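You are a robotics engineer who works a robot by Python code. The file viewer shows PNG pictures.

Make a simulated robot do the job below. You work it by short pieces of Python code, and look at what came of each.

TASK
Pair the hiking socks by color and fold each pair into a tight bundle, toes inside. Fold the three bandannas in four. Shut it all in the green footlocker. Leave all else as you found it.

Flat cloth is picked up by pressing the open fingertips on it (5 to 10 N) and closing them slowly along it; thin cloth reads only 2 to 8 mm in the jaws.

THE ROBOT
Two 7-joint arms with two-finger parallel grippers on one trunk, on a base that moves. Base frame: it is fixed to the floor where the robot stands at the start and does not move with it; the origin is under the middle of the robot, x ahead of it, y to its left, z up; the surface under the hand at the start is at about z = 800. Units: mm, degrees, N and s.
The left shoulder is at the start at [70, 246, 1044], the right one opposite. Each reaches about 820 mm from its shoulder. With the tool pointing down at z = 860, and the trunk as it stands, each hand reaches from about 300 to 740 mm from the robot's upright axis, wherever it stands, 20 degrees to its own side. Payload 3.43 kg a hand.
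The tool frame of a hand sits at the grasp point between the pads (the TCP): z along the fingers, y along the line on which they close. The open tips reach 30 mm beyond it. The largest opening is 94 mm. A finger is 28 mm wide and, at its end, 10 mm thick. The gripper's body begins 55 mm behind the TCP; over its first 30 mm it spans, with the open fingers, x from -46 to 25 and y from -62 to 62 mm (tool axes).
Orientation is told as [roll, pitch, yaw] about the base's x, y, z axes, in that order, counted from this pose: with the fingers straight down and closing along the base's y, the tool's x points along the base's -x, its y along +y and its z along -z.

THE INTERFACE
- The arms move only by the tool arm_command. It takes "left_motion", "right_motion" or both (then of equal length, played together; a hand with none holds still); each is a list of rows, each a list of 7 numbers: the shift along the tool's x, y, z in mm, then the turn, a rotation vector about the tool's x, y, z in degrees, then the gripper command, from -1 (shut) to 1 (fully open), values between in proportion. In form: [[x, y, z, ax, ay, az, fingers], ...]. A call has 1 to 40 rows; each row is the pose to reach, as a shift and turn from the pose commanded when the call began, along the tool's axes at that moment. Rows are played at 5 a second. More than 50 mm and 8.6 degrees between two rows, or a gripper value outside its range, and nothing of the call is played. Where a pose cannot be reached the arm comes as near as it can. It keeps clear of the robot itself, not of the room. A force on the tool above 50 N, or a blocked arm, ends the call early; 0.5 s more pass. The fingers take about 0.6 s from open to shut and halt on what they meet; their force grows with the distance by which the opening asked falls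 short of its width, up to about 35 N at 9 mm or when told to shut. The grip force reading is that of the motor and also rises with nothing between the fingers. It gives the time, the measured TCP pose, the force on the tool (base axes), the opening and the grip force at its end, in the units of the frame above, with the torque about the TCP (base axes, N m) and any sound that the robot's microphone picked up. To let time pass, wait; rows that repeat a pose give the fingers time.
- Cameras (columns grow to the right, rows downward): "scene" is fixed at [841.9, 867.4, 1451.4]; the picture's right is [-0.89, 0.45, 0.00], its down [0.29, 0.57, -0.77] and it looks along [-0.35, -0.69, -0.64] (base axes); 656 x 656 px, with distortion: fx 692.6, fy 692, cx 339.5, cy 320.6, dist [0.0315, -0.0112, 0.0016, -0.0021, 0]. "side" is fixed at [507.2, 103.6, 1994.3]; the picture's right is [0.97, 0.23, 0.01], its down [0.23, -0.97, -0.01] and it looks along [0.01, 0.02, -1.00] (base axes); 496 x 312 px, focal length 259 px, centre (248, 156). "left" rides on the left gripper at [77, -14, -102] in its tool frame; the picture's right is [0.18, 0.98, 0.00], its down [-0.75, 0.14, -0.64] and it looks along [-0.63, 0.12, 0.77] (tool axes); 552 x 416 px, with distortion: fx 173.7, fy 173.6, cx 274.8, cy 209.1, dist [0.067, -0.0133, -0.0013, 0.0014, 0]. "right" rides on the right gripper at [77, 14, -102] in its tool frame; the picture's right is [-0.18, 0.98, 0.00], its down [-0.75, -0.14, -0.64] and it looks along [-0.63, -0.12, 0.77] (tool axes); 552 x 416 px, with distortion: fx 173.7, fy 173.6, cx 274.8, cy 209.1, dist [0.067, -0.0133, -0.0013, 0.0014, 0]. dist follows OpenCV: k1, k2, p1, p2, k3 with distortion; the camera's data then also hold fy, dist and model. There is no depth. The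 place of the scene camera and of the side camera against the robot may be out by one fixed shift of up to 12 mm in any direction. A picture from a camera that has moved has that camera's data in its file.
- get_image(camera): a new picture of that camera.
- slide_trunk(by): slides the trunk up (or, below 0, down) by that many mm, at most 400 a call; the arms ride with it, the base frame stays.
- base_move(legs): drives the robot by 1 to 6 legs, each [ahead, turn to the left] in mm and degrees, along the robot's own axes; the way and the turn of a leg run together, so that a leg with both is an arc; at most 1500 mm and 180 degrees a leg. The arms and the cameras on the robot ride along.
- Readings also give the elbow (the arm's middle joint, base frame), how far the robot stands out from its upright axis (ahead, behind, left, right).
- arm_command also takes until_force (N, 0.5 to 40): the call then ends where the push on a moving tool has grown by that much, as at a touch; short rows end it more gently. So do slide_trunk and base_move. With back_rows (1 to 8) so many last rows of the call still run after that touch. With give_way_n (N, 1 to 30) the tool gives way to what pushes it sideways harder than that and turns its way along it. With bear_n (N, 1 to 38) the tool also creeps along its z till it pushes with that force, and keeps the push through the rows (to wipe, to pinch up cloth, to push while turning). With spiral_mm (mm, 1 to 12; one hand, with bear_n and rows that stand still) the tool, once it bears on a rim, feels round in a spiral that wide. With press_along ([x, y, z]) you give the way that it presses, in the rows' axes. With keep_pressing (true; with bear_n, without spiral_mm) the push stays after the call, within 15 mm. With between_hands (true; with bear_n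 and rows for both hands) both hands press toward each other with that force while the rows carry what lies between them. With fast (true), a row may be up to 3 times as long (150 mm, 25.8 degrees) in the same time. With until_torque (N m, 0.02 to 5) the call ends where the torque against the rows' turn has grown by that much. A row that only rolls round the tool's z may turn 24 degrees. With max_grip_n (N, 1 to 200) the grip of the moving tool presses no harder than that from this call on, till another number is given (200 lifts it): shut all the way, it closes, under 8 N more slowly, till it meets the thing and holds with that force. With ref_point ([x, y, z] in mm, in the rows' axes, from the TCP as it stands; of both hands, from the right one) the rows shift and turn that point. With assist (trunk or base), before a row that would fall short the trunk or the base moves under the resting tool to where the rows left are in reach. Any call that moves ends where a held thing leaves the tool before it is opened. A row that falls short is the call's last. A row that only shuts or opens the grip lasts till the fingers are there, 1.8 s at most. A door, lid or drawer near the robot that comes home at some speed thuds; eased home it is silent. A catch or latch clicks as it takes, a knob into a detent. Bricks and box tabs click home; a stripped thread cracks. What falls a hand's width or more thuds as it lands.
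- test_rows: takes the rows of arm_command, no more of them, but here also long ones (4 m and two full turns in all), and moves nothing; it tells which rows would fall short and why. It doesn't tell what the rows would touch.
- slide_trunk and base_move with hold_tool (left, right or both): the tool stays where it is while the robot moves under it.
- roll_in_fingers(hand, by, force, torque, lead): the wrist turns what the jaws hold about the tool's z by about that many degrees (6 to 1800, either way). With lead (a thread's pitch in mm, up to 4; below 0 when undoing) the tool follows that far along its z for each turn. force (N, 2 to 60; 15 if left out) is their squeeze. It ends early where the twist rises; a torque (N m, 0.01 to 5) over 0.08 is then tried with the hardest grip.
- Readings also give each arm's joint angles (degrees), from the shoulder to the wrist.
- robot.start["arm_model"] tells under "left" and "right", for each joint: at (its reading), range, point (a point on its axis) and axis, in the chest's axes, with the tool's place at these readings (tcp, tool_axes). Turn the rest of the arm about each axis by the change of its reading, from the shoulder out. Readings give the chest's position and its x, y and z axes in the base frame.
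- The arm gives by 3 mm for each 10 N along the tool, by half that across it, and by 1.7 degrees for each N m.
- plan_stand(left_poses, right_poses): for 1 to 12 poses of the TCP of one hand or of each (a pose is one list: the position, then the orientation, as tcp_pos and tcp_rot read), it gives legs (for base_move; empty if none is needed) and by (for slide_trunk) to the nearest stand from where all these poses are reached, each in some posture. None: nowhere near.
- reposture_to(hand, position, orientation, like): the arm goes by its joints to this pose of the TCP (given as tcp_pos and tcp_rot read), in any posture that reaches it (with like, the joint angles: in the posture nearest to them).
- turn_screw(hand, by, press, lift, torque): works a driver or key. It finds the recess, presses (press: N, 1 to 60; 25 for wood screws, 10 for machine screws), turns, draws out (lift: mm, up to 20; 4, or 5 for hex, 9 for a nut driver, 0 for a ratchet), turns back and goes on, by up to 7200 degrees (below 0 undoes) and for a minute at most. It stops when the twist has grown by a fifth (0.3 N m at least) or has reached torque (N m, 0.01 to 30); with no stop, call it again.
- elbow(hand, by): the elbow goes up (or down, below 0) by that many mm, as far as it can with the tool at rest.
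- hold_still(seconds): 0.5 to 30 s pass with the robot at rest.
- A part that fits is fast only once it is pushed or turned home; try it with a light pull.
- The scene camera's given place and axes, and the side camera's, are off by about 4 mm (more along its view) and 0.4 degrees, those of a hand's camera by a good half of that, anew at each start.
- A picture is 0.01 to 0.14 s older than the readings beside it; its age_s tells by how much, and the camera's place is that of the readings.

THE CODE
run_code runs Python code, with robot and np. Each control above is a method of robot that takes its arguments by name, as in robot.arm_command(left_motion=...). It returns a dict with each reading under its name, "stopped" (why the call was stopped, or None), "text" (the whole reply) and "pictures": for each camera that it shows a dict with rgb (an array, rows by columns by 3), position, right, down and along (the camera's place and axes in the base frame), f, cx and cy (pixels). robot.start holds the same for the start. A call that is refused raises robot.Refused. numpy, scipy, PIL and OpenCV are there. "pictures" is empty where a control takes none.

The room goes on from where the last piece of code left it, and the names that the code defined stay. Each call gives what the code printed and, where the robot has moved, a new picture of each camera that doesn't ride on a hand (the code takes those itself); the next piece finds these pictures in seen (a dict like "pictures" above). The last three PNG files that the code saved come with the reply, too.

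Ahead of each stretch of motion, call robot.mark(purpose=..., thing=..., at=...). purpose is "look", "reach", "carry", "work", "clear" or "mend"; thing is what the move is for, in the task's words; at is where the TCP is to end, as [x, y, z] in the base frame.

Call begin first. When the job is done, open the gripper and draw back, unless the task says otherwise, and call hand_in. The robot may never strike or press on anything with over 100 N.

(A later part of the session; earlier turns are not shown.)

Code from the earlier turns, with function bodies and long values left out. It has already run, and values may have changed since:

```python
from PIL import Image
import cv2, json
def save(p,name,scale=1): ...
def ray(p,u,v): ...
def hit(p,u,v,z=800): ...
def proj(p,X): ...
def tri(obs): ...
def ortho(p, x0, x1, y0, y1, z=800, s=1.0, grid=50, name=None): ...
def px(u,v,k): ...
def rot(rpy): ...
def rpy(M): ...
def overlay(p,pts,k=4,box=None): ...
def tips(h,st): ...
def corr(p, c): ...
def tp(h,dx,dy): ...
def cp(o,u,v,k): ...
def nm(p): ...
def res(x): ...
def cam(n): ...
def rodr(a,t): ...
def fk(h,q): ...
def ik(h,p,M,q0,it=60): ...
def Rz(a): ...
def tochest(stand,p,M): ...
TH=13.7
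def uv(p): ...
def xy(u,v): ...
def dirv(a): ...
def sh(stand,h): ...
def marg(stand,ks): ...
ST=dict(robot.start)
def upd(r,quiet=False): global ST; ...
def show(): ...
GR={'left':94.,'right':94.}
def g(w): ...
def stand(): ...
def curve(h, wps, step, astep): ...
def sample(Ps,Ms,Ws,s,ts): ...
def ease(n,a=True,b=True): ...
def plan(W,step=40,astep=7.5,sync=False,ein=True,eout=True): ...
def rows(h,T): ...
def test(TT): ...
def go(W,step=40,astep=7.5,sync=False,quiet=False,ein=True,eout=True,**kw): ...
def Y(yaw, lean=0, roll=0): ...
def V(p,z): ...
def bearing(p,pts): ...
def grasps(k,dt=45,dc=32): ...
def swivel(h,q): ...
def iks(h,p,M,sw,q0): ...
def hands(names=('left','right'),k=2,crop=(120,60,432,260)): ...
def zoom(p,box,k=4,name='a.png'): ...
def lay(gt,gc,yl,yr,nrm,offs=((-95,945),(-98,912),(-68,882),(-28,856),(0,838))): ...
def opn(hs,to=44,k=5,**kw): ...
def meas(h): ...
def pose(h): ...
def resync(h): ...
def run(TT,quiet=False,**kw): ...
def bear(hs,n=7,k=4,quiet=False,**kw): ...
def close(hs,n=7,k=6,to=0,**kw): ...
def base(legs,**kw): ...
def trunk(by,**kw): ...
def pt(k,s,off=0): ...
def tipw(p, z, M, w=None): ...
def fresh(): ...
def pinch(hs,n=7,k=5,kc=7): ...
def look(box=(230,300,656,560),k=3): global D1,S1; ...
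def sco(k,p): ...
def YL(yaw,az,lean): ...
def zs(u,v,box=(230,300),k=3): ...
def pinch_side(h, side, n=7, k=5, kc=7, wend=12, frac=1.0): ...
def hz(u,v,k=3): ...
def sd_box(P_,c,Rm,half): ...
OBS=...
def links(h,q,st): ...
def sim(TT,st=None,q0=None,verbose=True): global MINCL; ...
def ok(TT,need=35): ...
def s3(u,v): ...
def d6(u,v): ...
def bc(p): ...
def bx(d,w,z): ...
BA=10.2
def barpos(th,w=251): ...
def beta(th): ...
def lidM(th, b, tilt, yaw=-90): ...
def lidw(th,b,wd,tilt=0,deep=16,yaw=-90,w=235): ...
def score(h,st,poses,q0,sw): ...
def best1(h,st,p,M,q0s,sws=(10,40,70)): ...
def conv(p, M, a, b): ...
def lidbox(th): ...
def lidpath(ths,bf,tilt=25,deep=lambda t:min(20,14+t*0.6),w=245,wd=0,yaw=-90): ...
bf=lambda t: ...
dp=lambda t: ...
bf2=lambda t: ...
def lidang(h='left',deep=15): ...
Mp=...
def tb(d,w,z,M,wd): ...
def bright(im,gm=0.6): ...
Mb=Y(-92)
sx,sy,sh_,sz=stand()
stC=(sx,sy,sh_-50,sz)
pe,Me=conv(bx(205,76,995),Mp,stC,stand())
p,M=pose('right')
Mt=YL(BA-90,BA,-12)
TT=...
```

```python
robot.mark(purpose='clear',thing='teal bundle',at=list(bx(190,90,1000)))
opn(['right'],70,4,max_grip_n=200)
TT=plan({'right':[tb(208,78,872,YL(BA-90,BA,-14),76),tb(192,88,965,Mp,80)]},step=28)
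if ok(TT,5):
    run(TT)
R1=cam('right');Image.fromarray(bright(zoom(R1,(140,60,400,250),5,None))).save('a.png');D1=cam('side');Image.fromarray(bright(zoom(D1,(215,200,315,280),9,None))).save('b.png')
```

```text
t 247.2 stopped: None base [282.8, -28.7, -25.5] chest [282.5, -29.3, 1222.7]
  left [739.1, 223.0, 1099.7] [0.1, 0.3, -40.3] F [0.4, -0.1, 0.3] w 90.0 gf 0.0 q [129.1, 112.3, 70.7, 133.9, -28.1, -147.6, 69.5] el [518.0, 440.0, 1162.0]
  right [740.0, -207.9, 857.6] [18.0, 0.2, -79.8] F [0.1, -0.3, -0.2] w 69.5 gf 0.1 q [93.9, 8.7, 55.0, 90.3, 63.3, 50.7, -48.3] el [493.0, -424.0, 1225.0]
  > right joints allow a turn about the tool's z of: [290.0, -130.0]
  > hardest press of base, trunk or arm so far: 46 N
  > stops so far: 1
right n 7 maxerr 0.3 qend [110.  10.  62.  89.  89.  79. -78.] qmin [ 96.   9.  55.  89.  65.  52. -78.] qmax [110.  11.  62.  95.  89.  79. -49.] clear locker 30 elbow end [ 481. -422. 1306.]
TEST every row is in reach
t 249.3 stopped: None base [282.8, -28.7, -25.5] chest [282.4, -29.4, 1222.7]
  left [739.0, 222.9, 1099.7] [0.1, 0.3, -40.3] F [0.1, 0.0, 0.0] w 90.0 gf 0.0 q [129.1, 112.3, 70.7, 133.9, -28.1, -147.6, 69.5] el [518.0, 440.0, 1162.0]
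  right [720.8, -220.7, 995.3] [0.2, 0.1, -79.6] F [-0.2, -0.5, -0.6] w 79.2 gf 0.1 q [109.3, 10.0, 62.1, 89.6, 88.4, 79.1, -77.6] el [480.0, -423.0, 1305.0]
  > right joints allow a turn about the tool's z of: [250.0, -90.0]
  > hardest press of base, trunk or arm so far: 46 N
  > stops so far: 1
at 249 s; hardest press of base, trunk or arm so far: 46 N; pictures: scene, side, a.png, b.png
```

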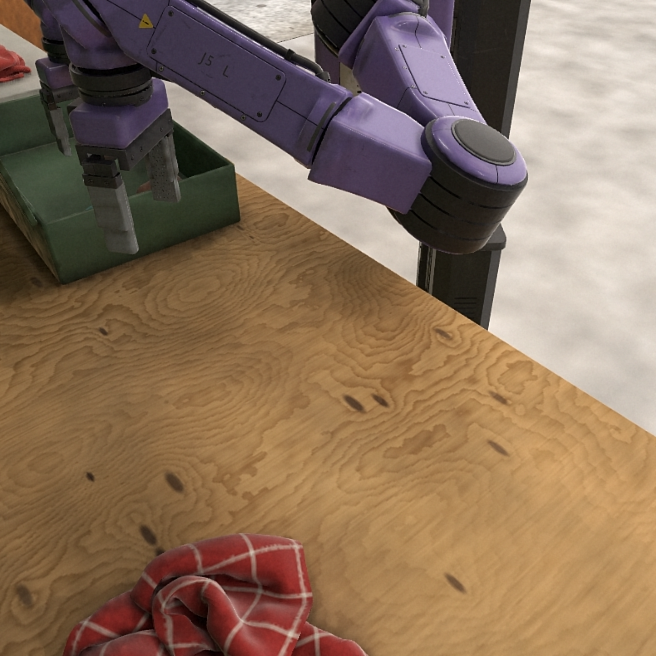

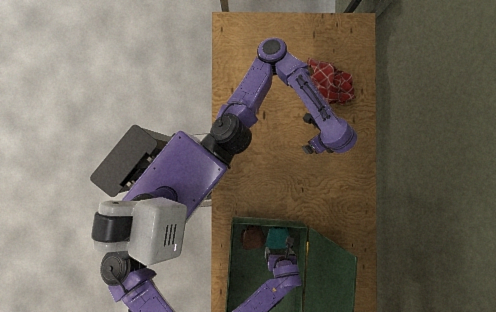

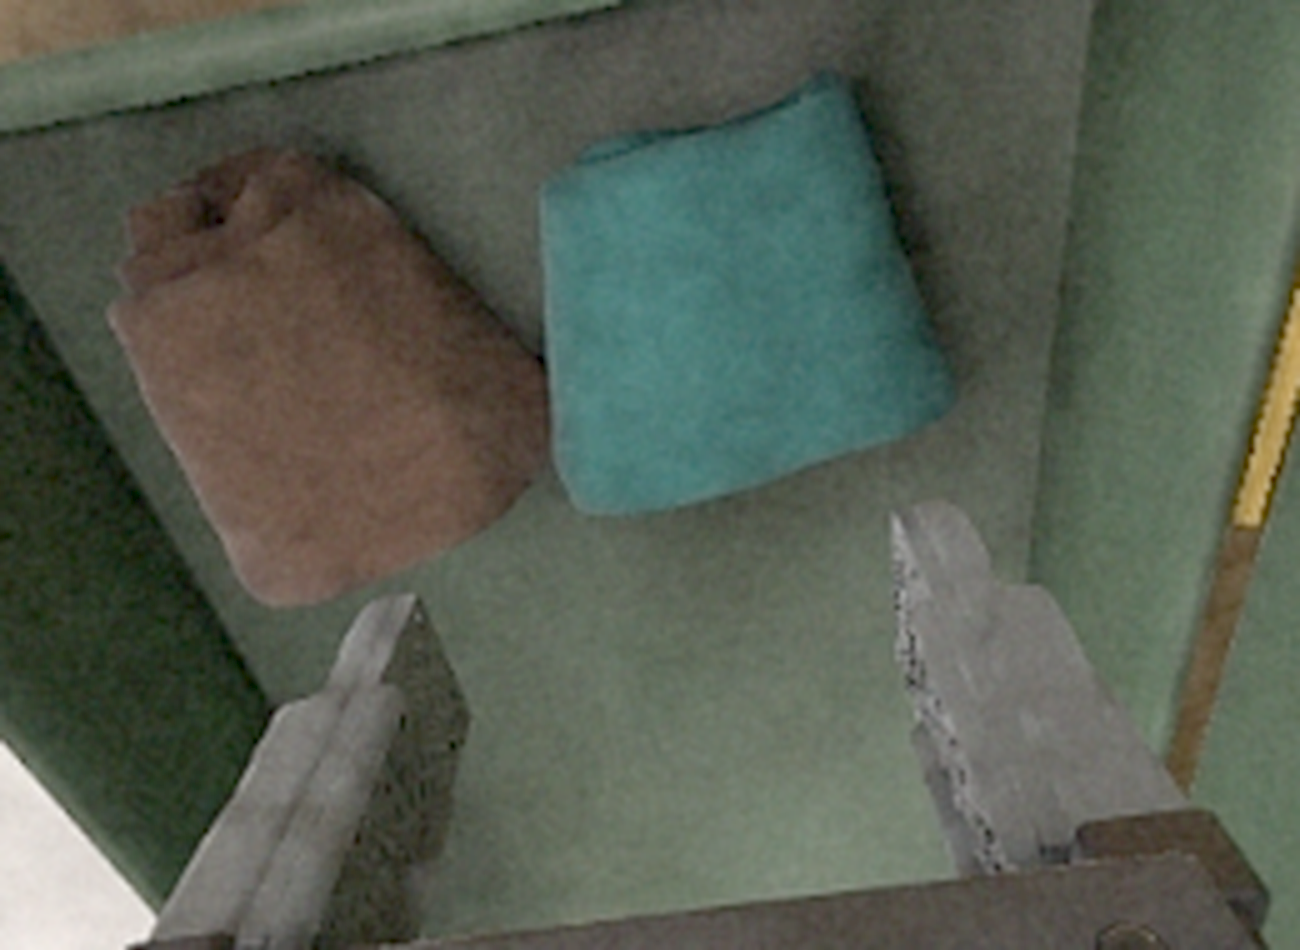

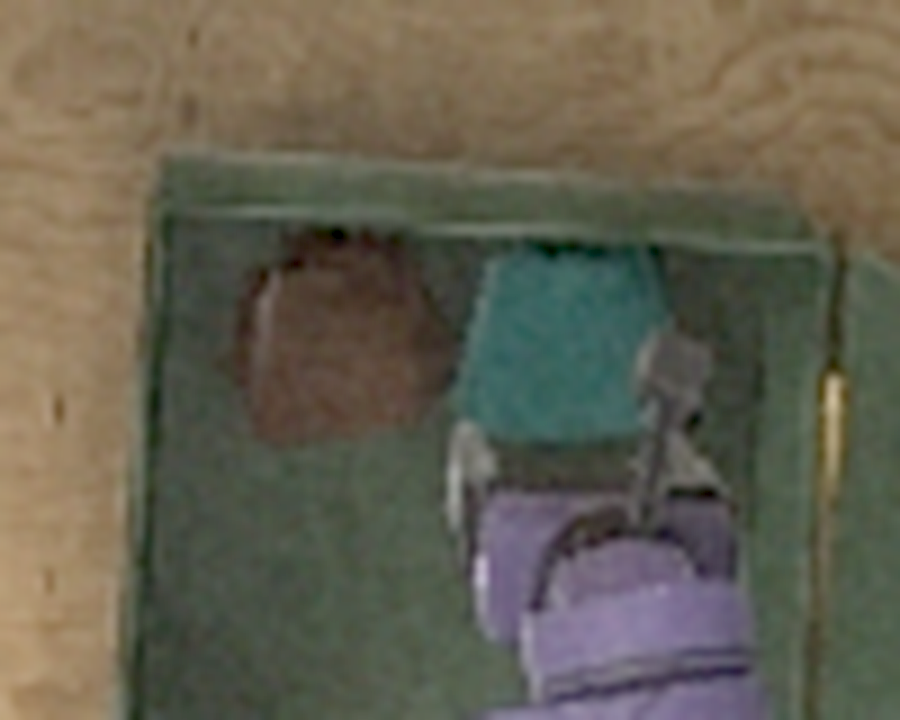

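```python
def fromchest(p,M,st=None):
    st=st or stand();B=Rz(st[2]);return B@np.array([p[0],p[1],0.])+[st[0],st[1],p[2]],B@M
def handpts(h,q,st):
    p,M,_,_=fk(h,q);B=Rz(st[2]);o=np.array([st[0],st[1],st[3]])
    loc=np.array([[0,50,20],[0,-50,20],[0,0,20],[90,0,-108],[0,45,-70],[0,-45,-70]]);return (B@(p[:,None]+M@loc.T)).T+o,np.array([18,18,18,28,35,35])
def drivesim(legs,qs=None,st=None,extra=None):
    x,y,hd,z=st or stand();qs=qs or {h:np.array(ST[h+'_joint angles']) for h in('left','right')};cl={}
    for a,t in legs:
        n=int(max(abs(a)/25,abs(t)/3,1))
        for i in range(n):
            hd+=t/n/2;x+=a/n*np.cos(np.radians(hd));y+=a/n*np.sin(np.radians(hd));hd+=t/n/2;s=(x,y,hd,z)
            for h,q in qs.items():
                pts,rad=links(h,q,s);p2,r2=handpts(h,q,s);pts=np.vstack([pts,p2]);rad=np.r_[rad,r2]
                for k,o in OBS.items():
                    c=(sd_box(pts,*o)-rad).min()
                    if c<cl.get((h,k),(1e9,))[0]: cl[(h,k)]=(round(c),round(x),round(y),round(hd))
            B=Rz(hd)
            body=np.array([[a_,b_,zz] for a_,b_ in((-60,90),(-60,-90),(-260,110),(-260,-110)) for zz in(780,)]+[[125,170,z-165],[125,-170,z-165]]+[[270*np.cos(w),270*np.sin(w),150] for w in np.linspace(0,6.283,16)])@B.T+[x,y,0]
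            for k,o in OBS.items():
                c=sd_box(body,*o).min()
                if c<cl.get(('body',k),(1e9,))[0]: cl[('body',k)]=(round(c),round(x),round(y),round(hd))
    print('end',round(x),round(y),round(hd),'uv',uv((x,y)).round(0),sorted([(v,k) for k,v in cl.items()])[:5])
    return (x,y,hd,z)
OBS['table2']=(V(xy(745,-2200),780),Rz(TH),np.array([378,1080,20.]))
OBS['legR']=(V(xy(425,-1000),400),Rz(TH),np.array([25,25,400.]));OBS['legR2']=(V(xy(425,-1170),400),Rz(TH),np.array([25,25,400.]))
fresh()
pl,Ml=fromchest([430,170,1075],Y(25,-38));pr,Mr=fromchest([430,-190,1060],Y(0,-25))
TT=plan({'left':[(pl,Ml,60)],'right':[((pose('right')[0]+pr)/2+[0,0,15],None,70),(pr,Mr,60)]},step=38)
TT['right']=plan({'right':[(pr,Mr,60)],'left':[(pl,Ml,60)]},step=38)['right'];TT['left']=plan({'right':[(pr,Mr,60)],'left':[(pl,Ml,60)]},step=38)['left']
q=sim(TT);test(TT)
drivesim([[0,-80],[650,0]],q)
```

```text
left n 10 maxerr 18.9 qend [  94.   51.   87.  138.  -79. -127.  153.] qmin [  93.   51.   60.  136.  -79. -144.   71.] qmax [ 136.  111.   91.  141.  -32. -110.  153.] clear lid 169 elbow end [ 725.  262. 1235.]
right n 10 maxerr 0.3 qend [ 143.   52.   38.  137.   62.   68. -118.] qmin [ 111.   12.   38.   93.   62.   68. -118.] qmax [143.  52.  62. 137.  87.  79. -79.] clear lid 133 elbow end [ 268. -534. 1365.]
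TEST left hand would fall short: row 4, 5, 6, 7, 8, 9, 10 (row 4: joint 4 at its end (1 is at the shoulder); short by 6.0 mm and 1.0 degrees; another posture of the arm reaches the last pose; with assist the robot looks for a place from which the rows are in reach)
end 109 -656 -105 uv [ -49. -663.] [((-20, 282, -29, -81), ('body', 'table')), ((15, 282, -29, -65), ('left', 'lid')), ((64, 149, -511, -105), ('left', 'postR')), ((115, 282, -29, -35), ('right', 'locker')), ((132, 282, -29, -29), ('left', 'locker'))]
at 249 s; hardest press of base, trunk or arm so far: 46 N; pictures: scene, side
```

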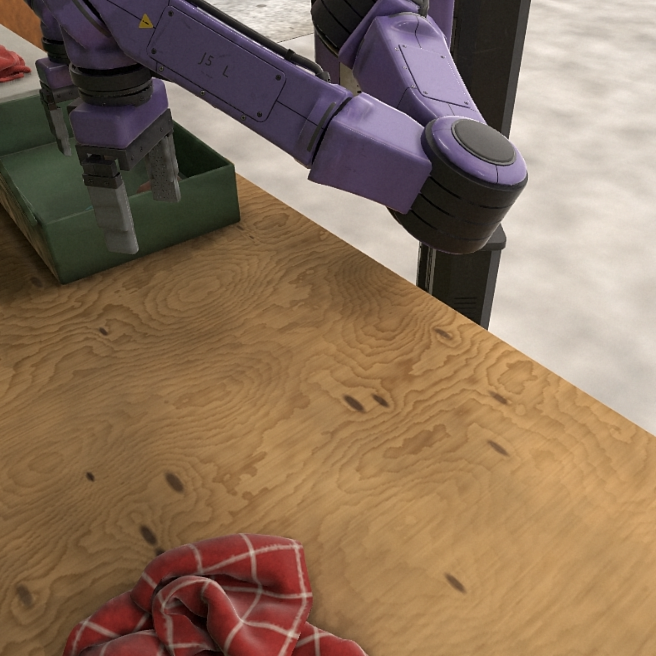

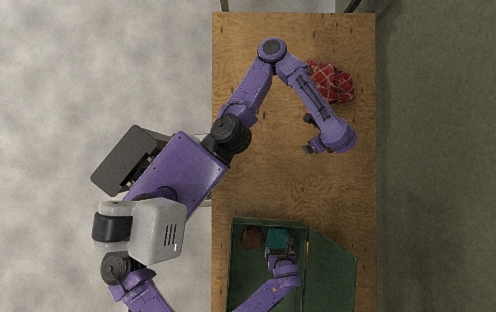

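```python
pl,Ml=fromchest([490,190,1085],Y(22,-35));pr,Mr=fromchest([490,-170,1070],Y(0,-25))
pm,Mm=fromchest([420,400,1090],Y(0,-12))
TT=plan({'left':[(pm,Mm,80),(pl,Ml,60)],'right':[(pr,Mr,60)]},step=38)
q=sim(TT);test(TT)
for legs in ([[-300,-25],[0,-30],[900,0]],[[-380,-45],[1000,-8]],[[-420,-52],[1000,0]]):
    drivesim(legs,q)
```

```text
left n 11 maxerr 0.1 qend [133.  43.  49. 127. -82. -85. 129.] qmin [ 133.   43.   45.  123.  -82. -143.   63.] qmax [143. 110.  66. 131. -33. -84. 129.] clear lid 104 elbow end [ 691.  251. 1363.]
right n 11 maxerr 0.3 qend [ 136.   44.   45.  124.   68.   67. -123.] qmin [ 110.   11.   45.   91.   68.   67. -123.] qmax [136.  44.  62. 124.  88.  79. -79.] clear lid 129 elbow end [ 315. -523. 1368.]
TEST every row is in reach
end 197 -734 -80 uv [  18. -760.] [((-57, 197, -734, -80), ('left', 'postR')), ((56, 260, -18, -28), ('left', 'lid')), ((105, 260, -18, -28), ('body', 'table')), ((125, 196, 20, -34), ('right', 'locker')), ((142, 81, 116, -46), ('left', 'locker'))]
end 302 -717 -78 uv [ 124. -768.] [((-64, 302, -717, -78), ('left', 'postR')), ((54, 260, -18, -28), ('left', 'lid')), ((84, 302, -717, -78), ('body', 'legR')), ((103, 260, -18, -28), ('body', 'table')), ((125, 217, 8, -34), ('right', 'locker'))]
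end 247 -688 -77 uv [  77. -727.] [((-24, 247, -688, -77), ('left', 'postR')), ((53, 260, -18, -29), ('left', 'lid')), ((102, 260, -18, -29), ('body', 'table')), ((125, 218, 8, -35), ('right', 'locker')), ((141, 247, -688, -77), ('body', 'legR'))]
at 249 s; hardest press of base, trunk or arm so far: 46 N; pictures: scene, side
```

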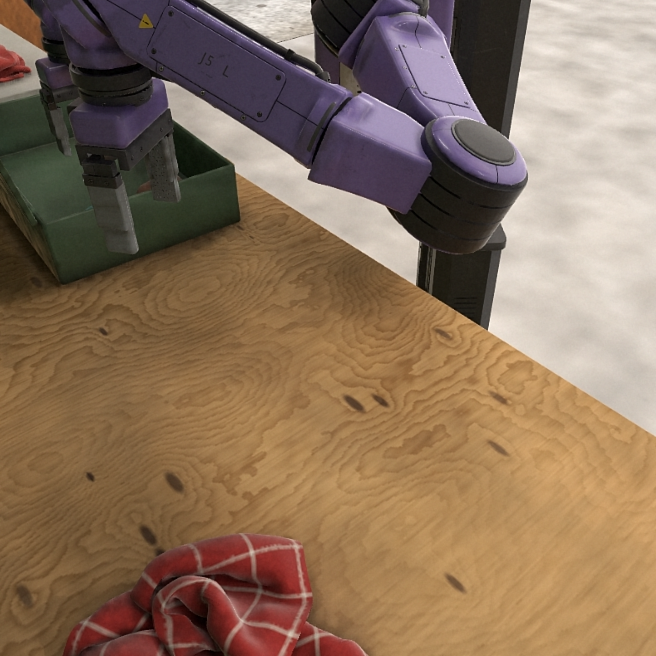

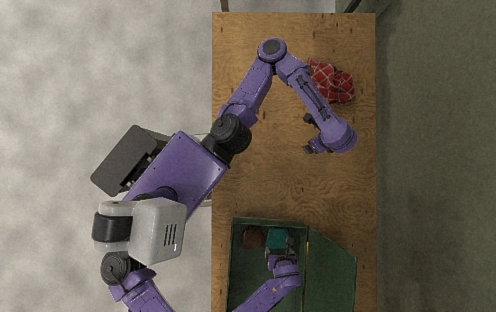

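```python
robot.mark(purpose='reach',thing='bandannas',at=[600,-1500,1000])
run(TT)
legs=[[-300,-22],[0,-43],[800,0]]
drivesim(legs)
base(legs);print(stand())
L1=cam('left');R1=cam('right');save(L1,'a.png',2);save(R1,'b.png',2)
```

```text
t 252.1 stopped: None base [282.8, -28.7, -25.5] chest [282.4, -29.5, 1222.1]
  left [805.8, -68.4, 1085.1] [0.3, -35.0, -3.6] F [0.2, 0.9, -0.2] w 60.5 gf 0.1 q [130.9, 44.5, 51.8, 127.0, -81.9, -87.3, 129.0] el [694.0, 254.0, 1354.0]
  right [651.1, -393.2, 1070.1] [-0.2, -24.9, -25.5] F [-0.1, 0.2, -0.8] w 60.1 gf 0.0 q [135.9, 43.7, 44.9, 123.9, 67.8, 66.8, -122.9] el [314.0, -522.0, 1368.0]
  > left joints allow a turn about the tool's z of: [300.0, -40.0]
  > right joints allow a turn about the tool's z of: [360.0, -50.0]
  > hardest press of base, trunk or arm so far: 46 N
  > stops so far: 1
end 36 -652 -90 uv [-119. -642.] [((57, 260, -18, -27), ('left', 'lid')), ((105, 260, -18, -27), ('body', 'table')), ((107, 36, -652, -90), ('left', 'postR')), ((125, 195, 19, -33), ('right', 'locker')), ((142, 115, 78, -40), ('left', 'locker'))]
t 260.2 stopped: None base [19.5, -652.0, -91.8] chest [20.1, -652.2, 1222.1]
  left [193.3, -1147.4, 1085.4] [0.2, -35.0, -70.1] F [0.5, -0.2, -0.4] w 60.5 gf 0.1 q [131.0, 44.4, 51.7, 127.1, -81.9, -87.0, 129.0] el [444.0, -917.0, 1355.0]
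  right [-165.8, -1135.9, 1070.5] [-0.2, -25.0, -92.0] F [-0.5, 0.3, 0.3] w 60.1 gf 0.0 q [135.9, 43.6, 44.9, 123.7, 67.9, 66.9, -122.9] el [-418.0, -880.0, 1369.0]
  > hardest press of base, trunk or arm so far: 46 N
  > stops so far: 1
(20.1, -652.2, np.float64(-91.87956717013489), 1222.1)
at 260 s; hardest press of base, trunk or arm so far: 46 N; pictures: scene, side, a.png, b.png
```

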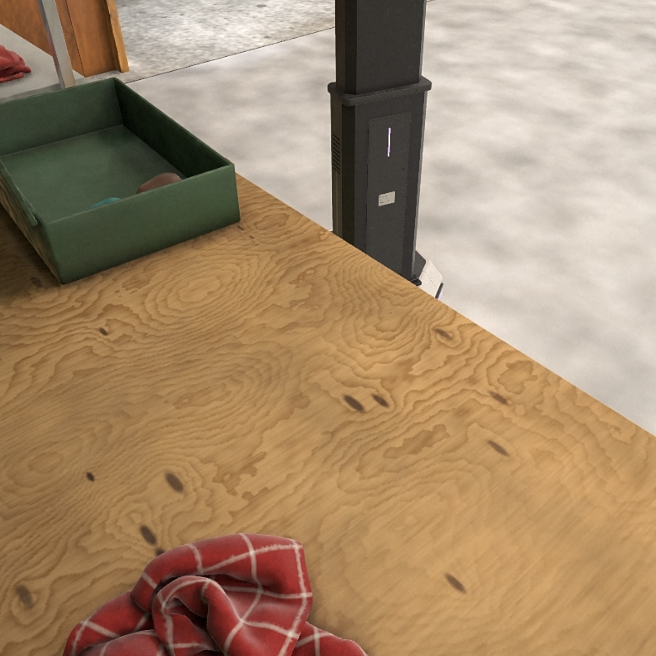

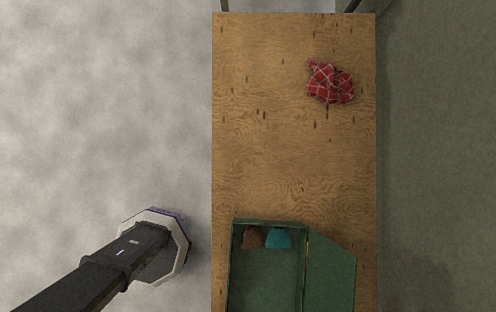

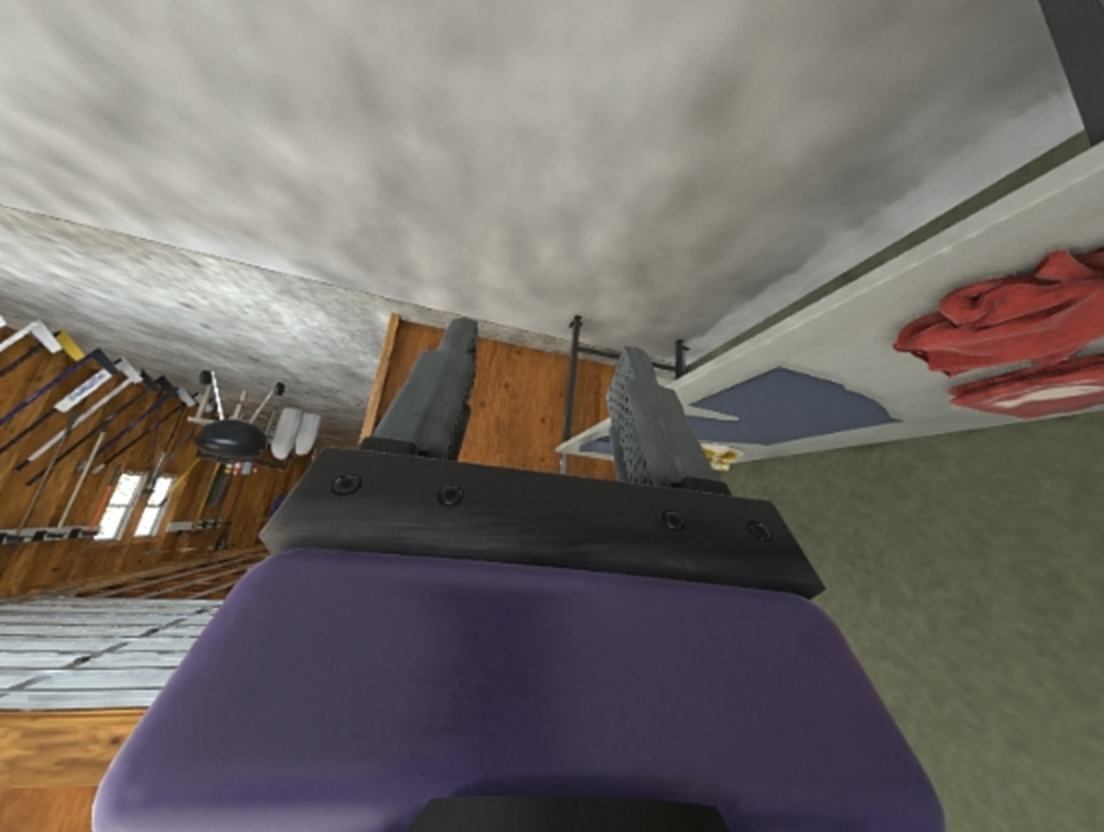

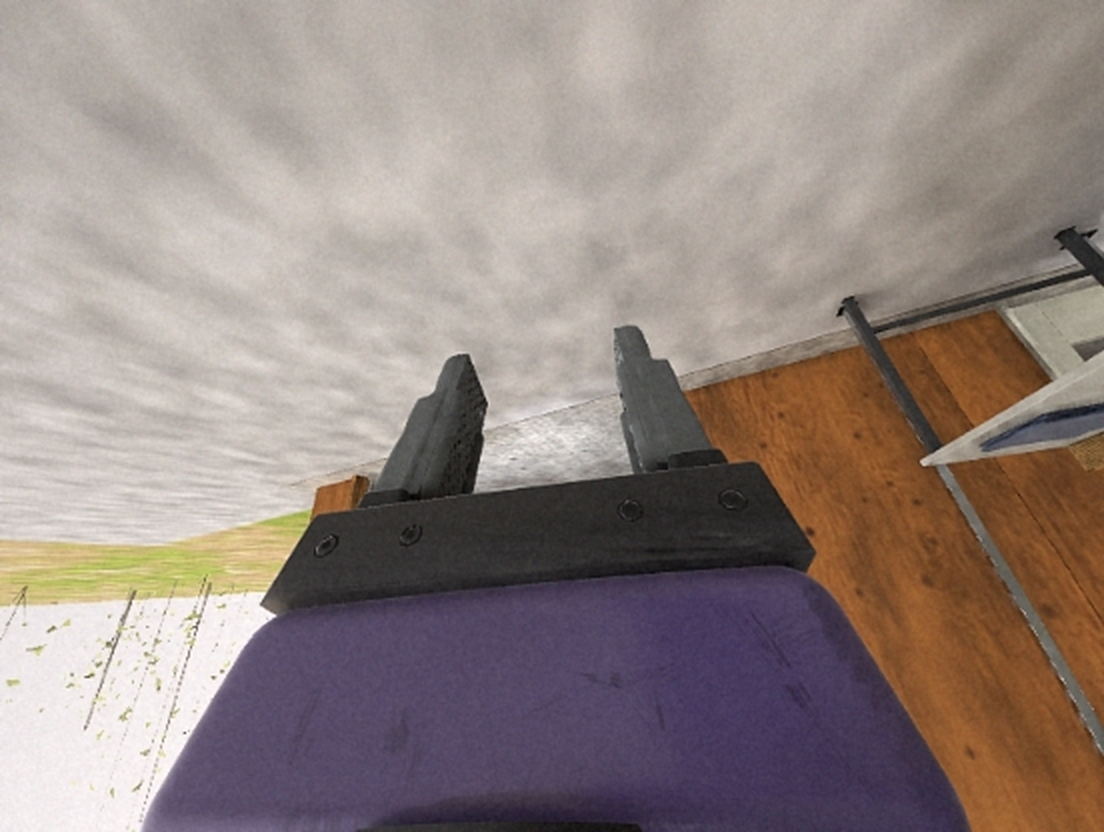

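```python
def orthoT(p,u0,u1,v0,v1,z=800,s=1.0,grid=100,name=None,gm=1.0):
    q=dict(p);B=Rz(-TH)
    for k in('position','right','down','along'): q[k]=B@p[k]
    im=ortho(q,u0,u1,v0,v1,z,s,grid)
    if gm!=1: im=bright(im,gm)
    if name: Image.fromarray(im).save(name)
    return im
orthoT(L1,200,1400,-3600,-1000,s=0.55,name='a.png')
im=zoom(L1,(270,110,552,260),5,None);Image.fromarray(im[::-1,::-1]).save('b.png')
im=zoom(R1,(440,160,552,260),10,None);Image.fromarray(im[::-1,::-1]).save('c.png')
```

```text
at 260 s; hardest press of base, trunk or arm so far: 46 N; pictures: a.png, b.png, c.png
```

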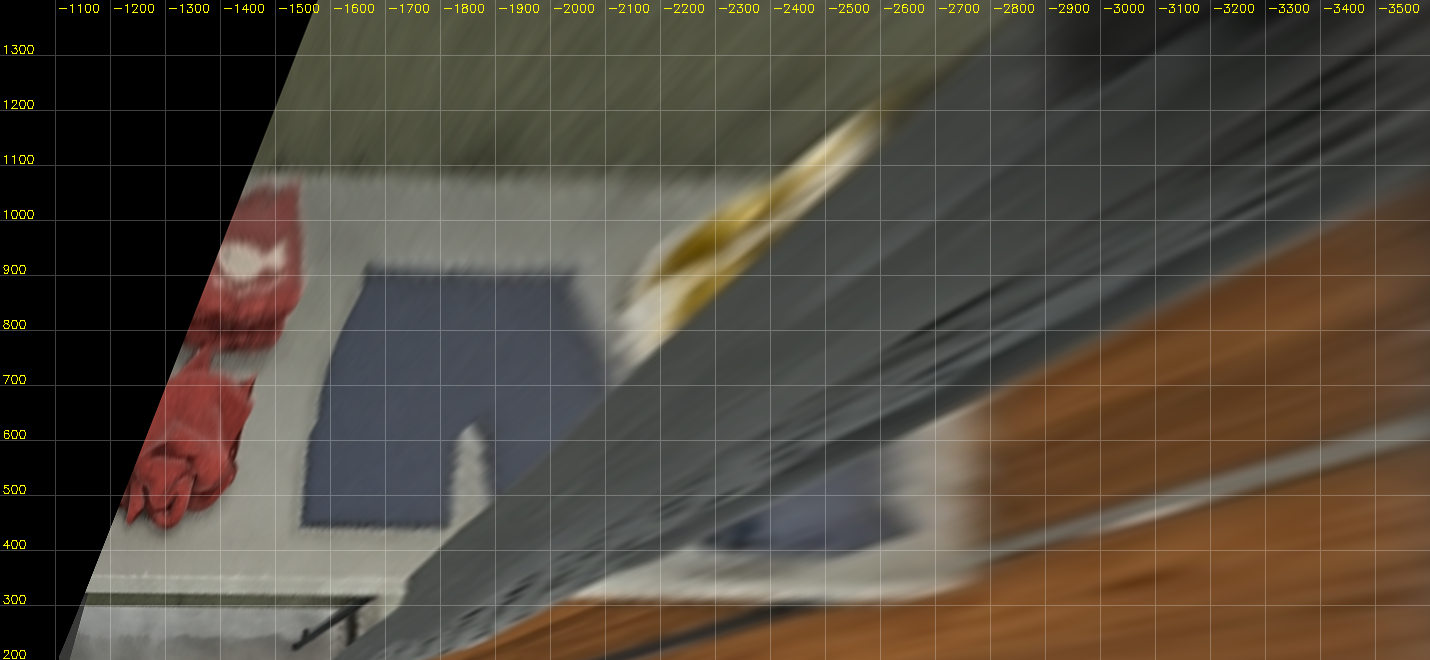

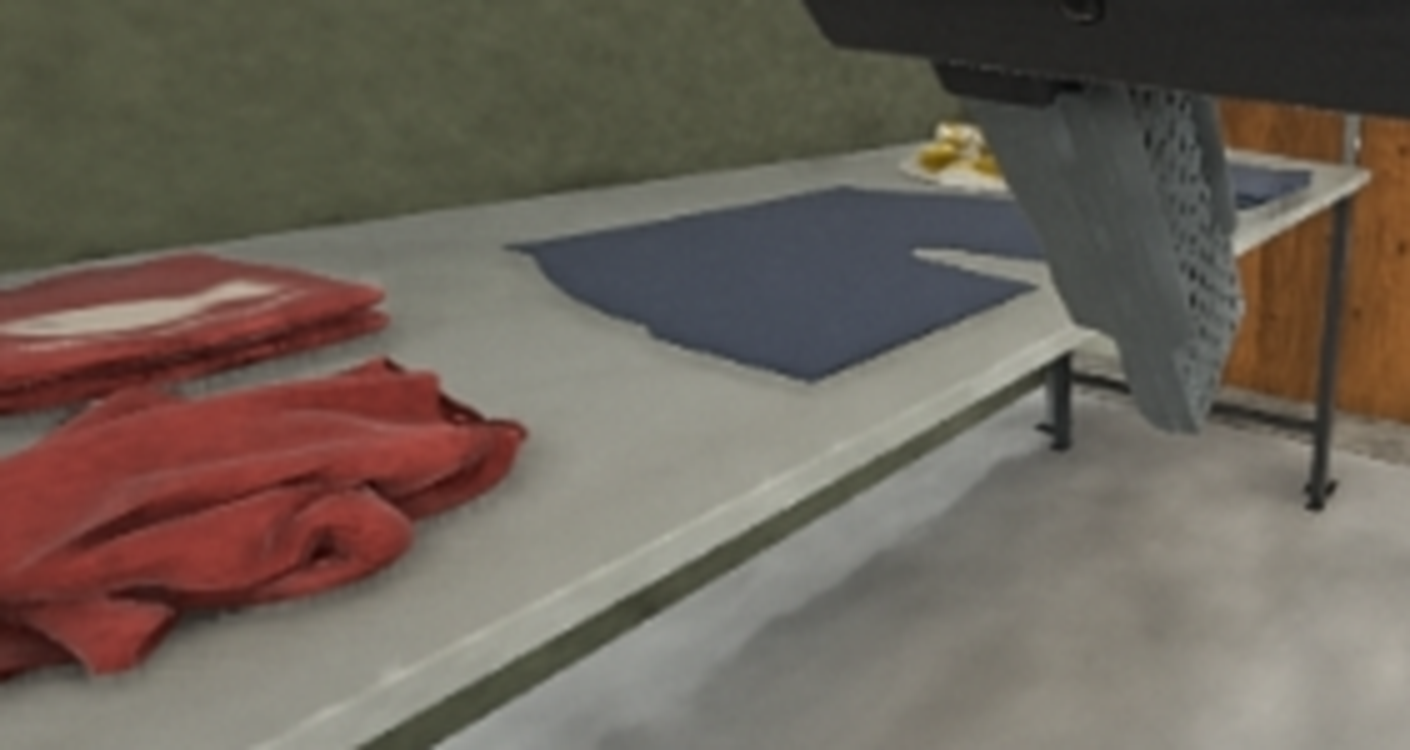

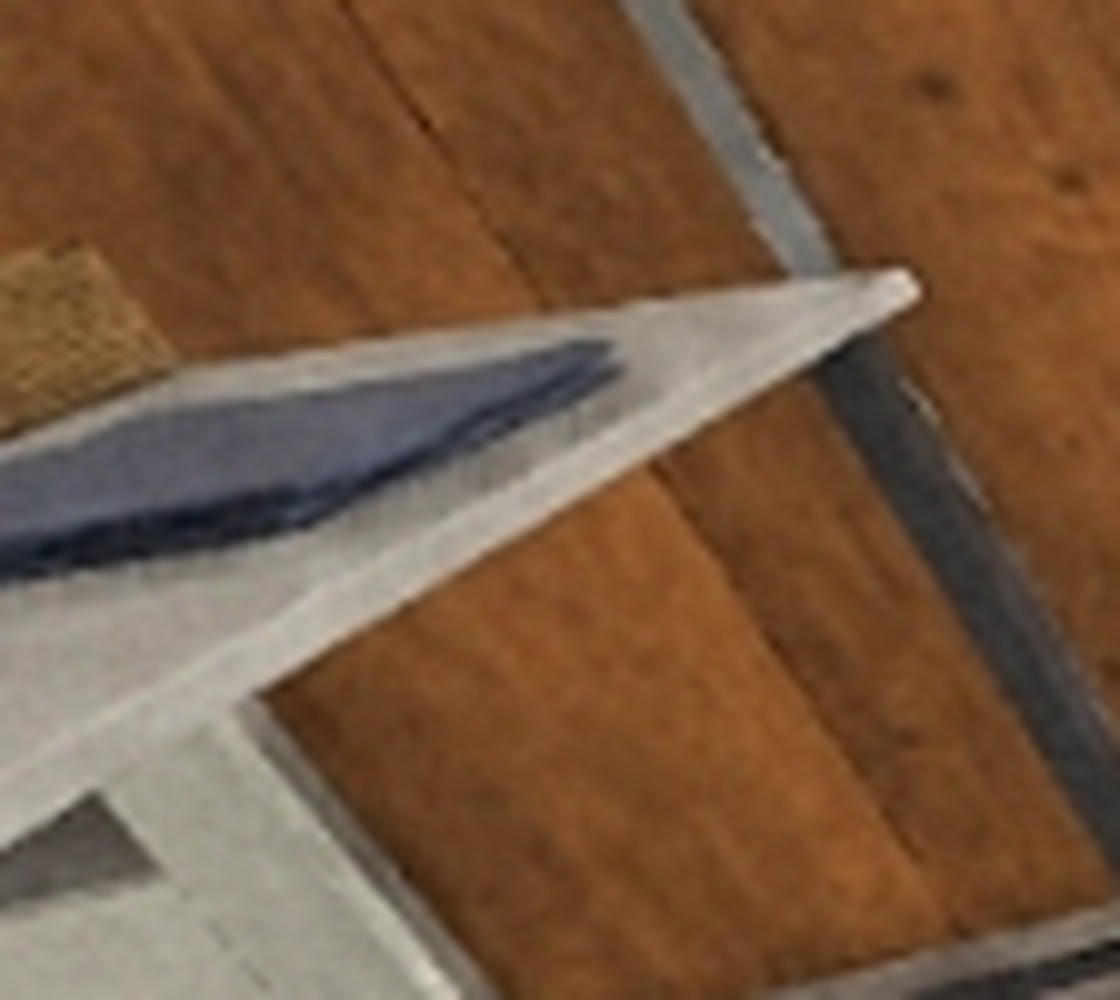

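```python
OBS['table3']=(V(xy(745,1480),780),Rz(TH),np.array([378,740,20.]))
legs=[[0,-160.5],[1450,0]]
drivesim(legs)
robot.mark(purpose='reach',thing='bandannas',at=[*xy(500,1650),1000])
base(legs);print(stand(),uv(stand()))
L1=cam('left');R1=cam('right');save(L1,'a.png',2);save(R1,'b.png',2)
orthoT(R1,200,1400,600,2800,s=0.6,name='c.png');
```

```text
end -419 730 -252 uv [-234.  808.] [((129, -290, 325, -252), ('right', 'postL')), ((144, 20, -652, -95), ('left', 'postR')), ((220, 20, -652, -192), ('body', 'table')), ((291, 20, -652, -195), ('body', 'locker')), ((350, 20, -652, -222), ('body', 'legR'))]
t 273.4 stopped: None base [-582.3, 648.2, 114.8] chest [-582.2, 648.1, 1222.1]
  left [-959.2, 1012.5, 1084.7] [0.3, -34.9, 136.6] F [-0.7, -0.4, -0.4] w 60.5 gf 0.0 q [131.2, 44.3, 51.6, 127.1, -81.9, -86.9, 128.9] el [-1079.0, 693.0, 1355.0]
  right [-633.6, 1163.5, 1069.8] [-0.2, -24.8, 114.7] F [0.4, 0.0, 0.1] w 60.1 gf 0.1 q [135.9, 43.6, 45.0, 123.7, 67.9, 66.9, -122.9] el [-292.0, 1046.0, 1369.0]
  > hardest press of base, trunk or arm so far: 46 N
  > stops so far: 1
(-582.2, 648.1, np.float64(114.81716093462268), 1222.1) [-412.1  767.5]
at 273 s; hardest press of base, trunk or arm so far: 46 N; pictures: scene, side, a.png, b.png, c.png
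```

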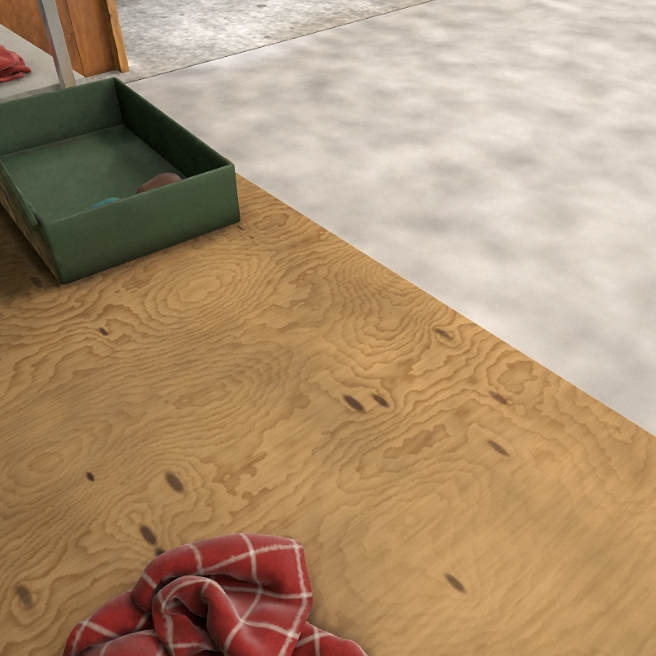

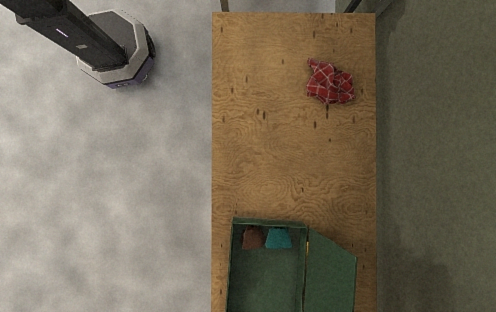

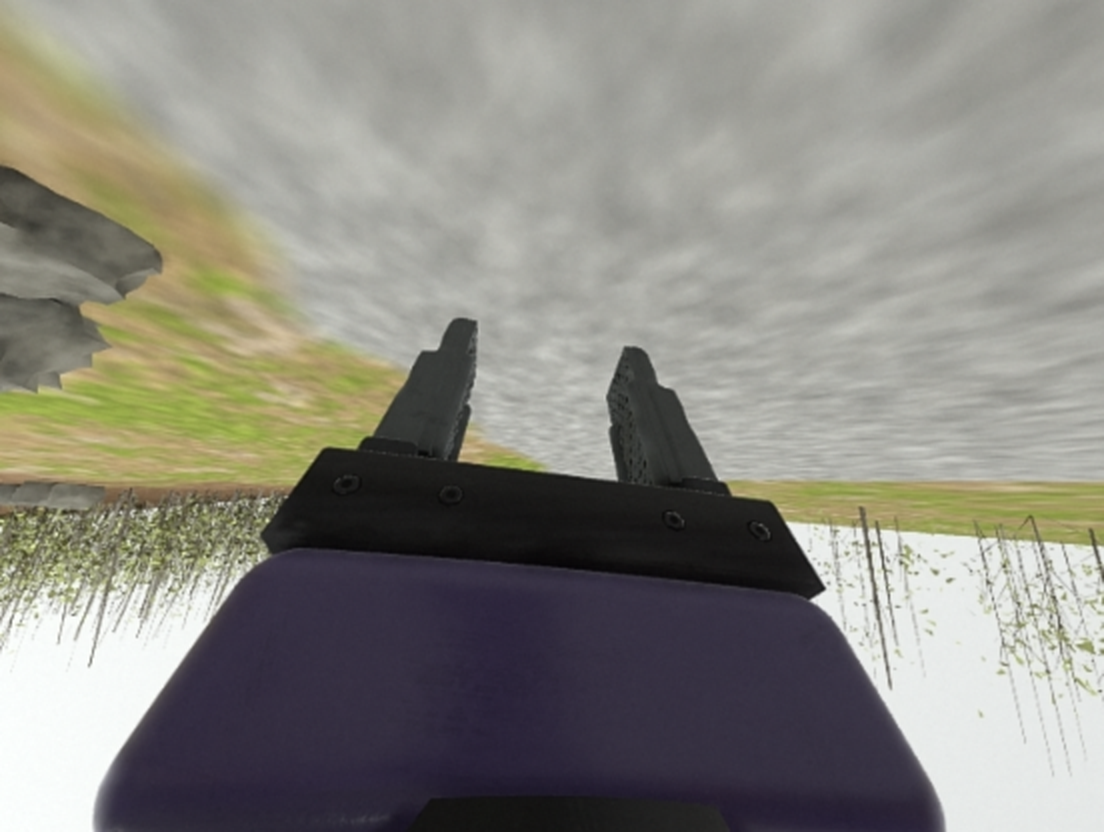

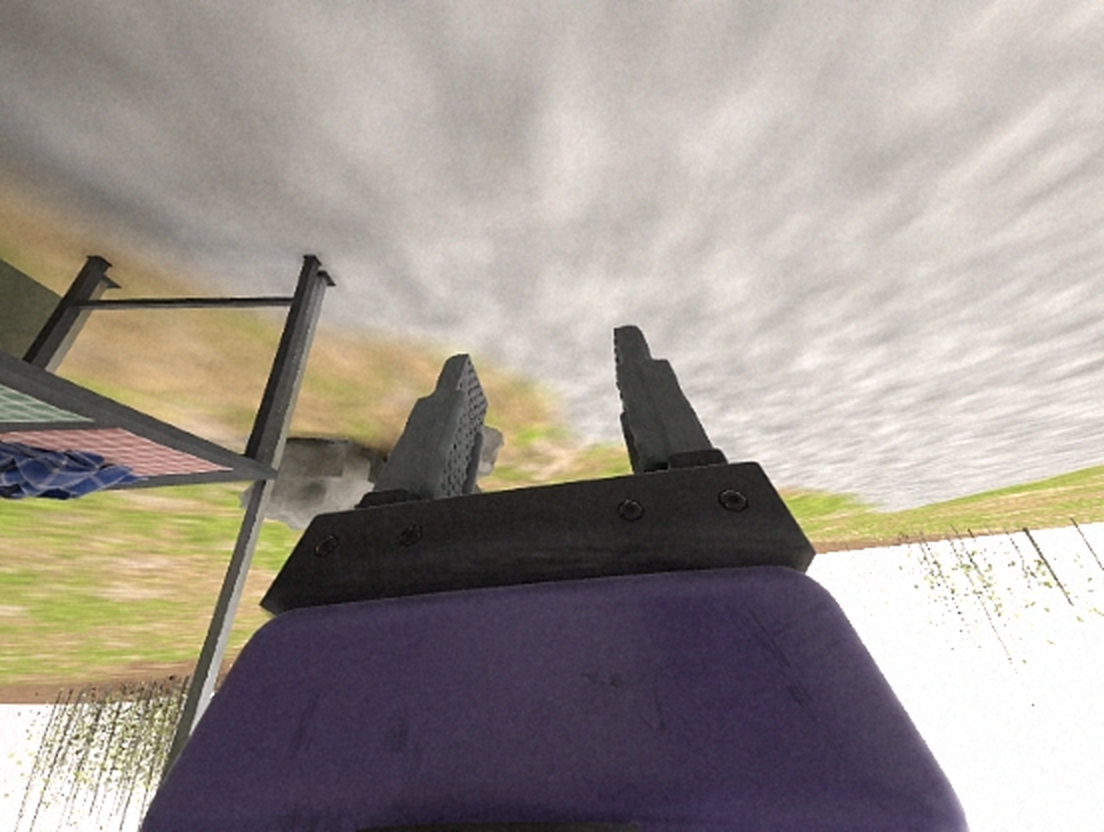

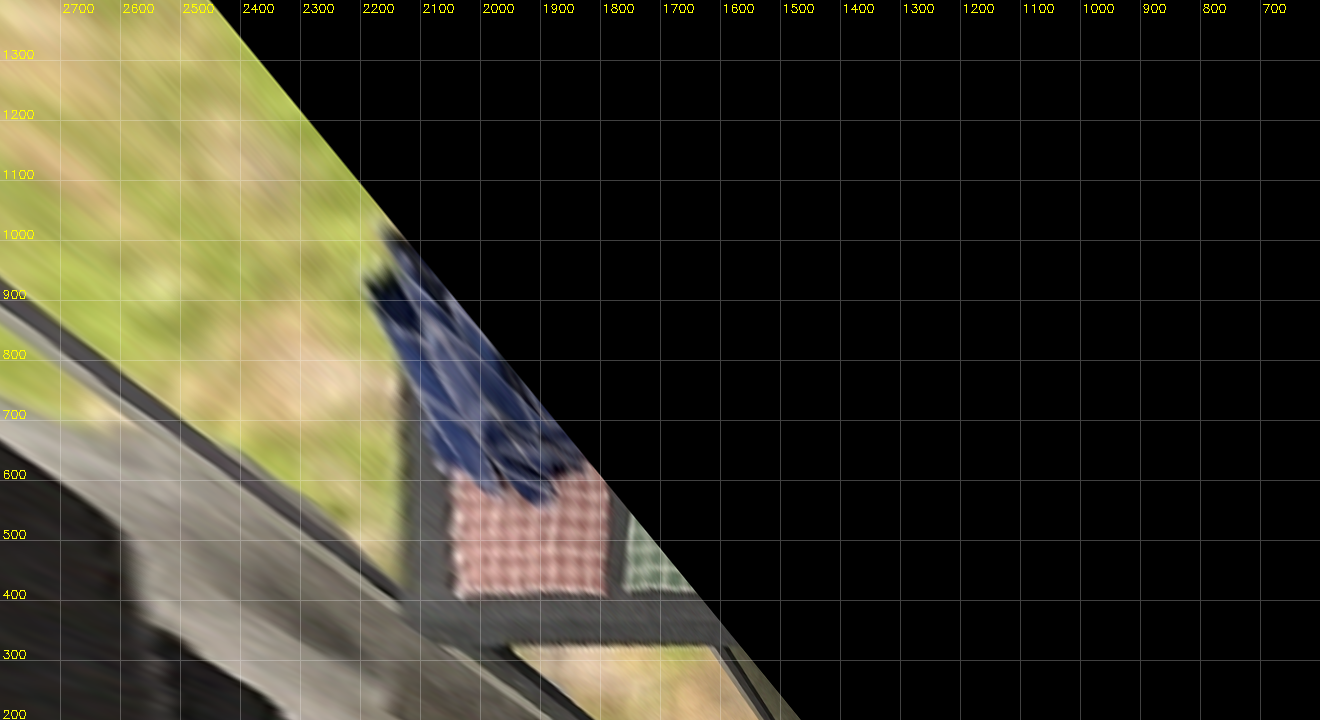

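```python
print('post foot',uv(hit(R1,*px(328,280,2),0)),'leg',uv(hit(R1,*px(312,262,2),0)),'rear',uv(hit(R1,*px(110,283,2),0)))
OBS['table3']=(V(xy(745,1430),780),Rz(TH),np.array([378,700,20.]))
OBS['postL2']=(V(xy(424,2165),1200),Rz(TH),np.array([25,25,1200.]))
OBS['rack']=(V(xy(745,1100),900),Rz(TH),np.array([340,370,120.]))
for legs in ([[520,-12],[600,-72]],[[560,-12],[600,-78]],[[600,-15],[500,-75]]): drivesim(legs)
```

```text
post foot [ 413.  2189.1] leg [ 423.7 2108.8] rear [1151.8 2194.7]
end -529 1655 31 uv [-122. 1734.] [((107, -529, 1655, 31), ('left', 'postL2')), ((185, -529, 1655, 31), ('right', 'rack')), ((235, -529, 1655, 31), ('right', 'table3')), ((254, -529, 1655, 31), ('left', 'table3')), ((312, -626, 1578, 46), ('right', 'postL2'))]
end -518 1675 25 uv [-106. 1750.] [((83, -518, 1675, 25), ('left', 'postL2')), ((146, -518, 1675, 25), ('right', 'rack')), ((235, -518, 1675, 25), ('right', 'table3')), ((251, -518, 1675, 25), ('left', 'table3')), ((313, -632, 1598, 43), ('right', 'postL2'))]
end -544 1631 25 uv [-142. 1714.] [((111, -544, 1631, 25), ('right', 'rack')), ((134, -544, 1631, 25), ('left', 'postL2')), ((235, -544, 1631, 25), ('right', 'table3')), ((253, -544, 1631, 25), ('left', 'table3')), ((347, -658, 1551, 46), ('right', 'postL2'))]
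at 273 s; hardest press of base, trunk or arm so far: 46 N; pictures: none, as the robot has not moved
```

```python
base([[560,-13],[560,-77]]);print(stand(),uv(stand()))
L1=cam('left');R1=cam('right')
Image.fromarray(np.vstack([cv2.resize(p['rgb'][:300][::-1,::-1],None,fx=2,fy=2,interpolation=cv2.INTER_CUBIC) for p in (L1,R1)])).save('a.png')
orthoT(L1,250,1250,900,2300,s=1,name='b.png');orthoT(R1,250,1250,900,2300,s=1,name='c.png');
```

```text
t 280.4 stopped: None base [-511.0, 1628.6, 23.1] chest [-513.0, 1630.2, 1222.1]
  left [-136.4, 1995.0, 1084.8] [0.3, -35.0, 44.7] F [-0.1, 0.9, -0.1] w 60.5 gf 0.1 q [131.3, 44.3, 51.4, 127.1, -81.9, -86.8, 129.0] el [-451.0, 2125.0, 1356.0]
  right [4.4, 1664.7, 1070.1] [-0.2, -24.9, 22.8] F [-0.6, 0.0, 0.0] w 60.1 gf 0.1 q [135.9, 43.5, 45.0, 123.6, 67.9, 66.8, -122.9] el [-124.0, 1328.0, 1369.0]
  > hardest press of base, trunk or arm so far: 46 N
  > stops so far: 1
  > cut short: leg 2
(-513.0, 1630.2, np.float64(22.911196162387817), 1222.1) [-112.3 1705.3]
at 280 s; hardest press of base, trunk or arm so far: 46 N; pictures: scene, side, a.png, b.png, c.png
```

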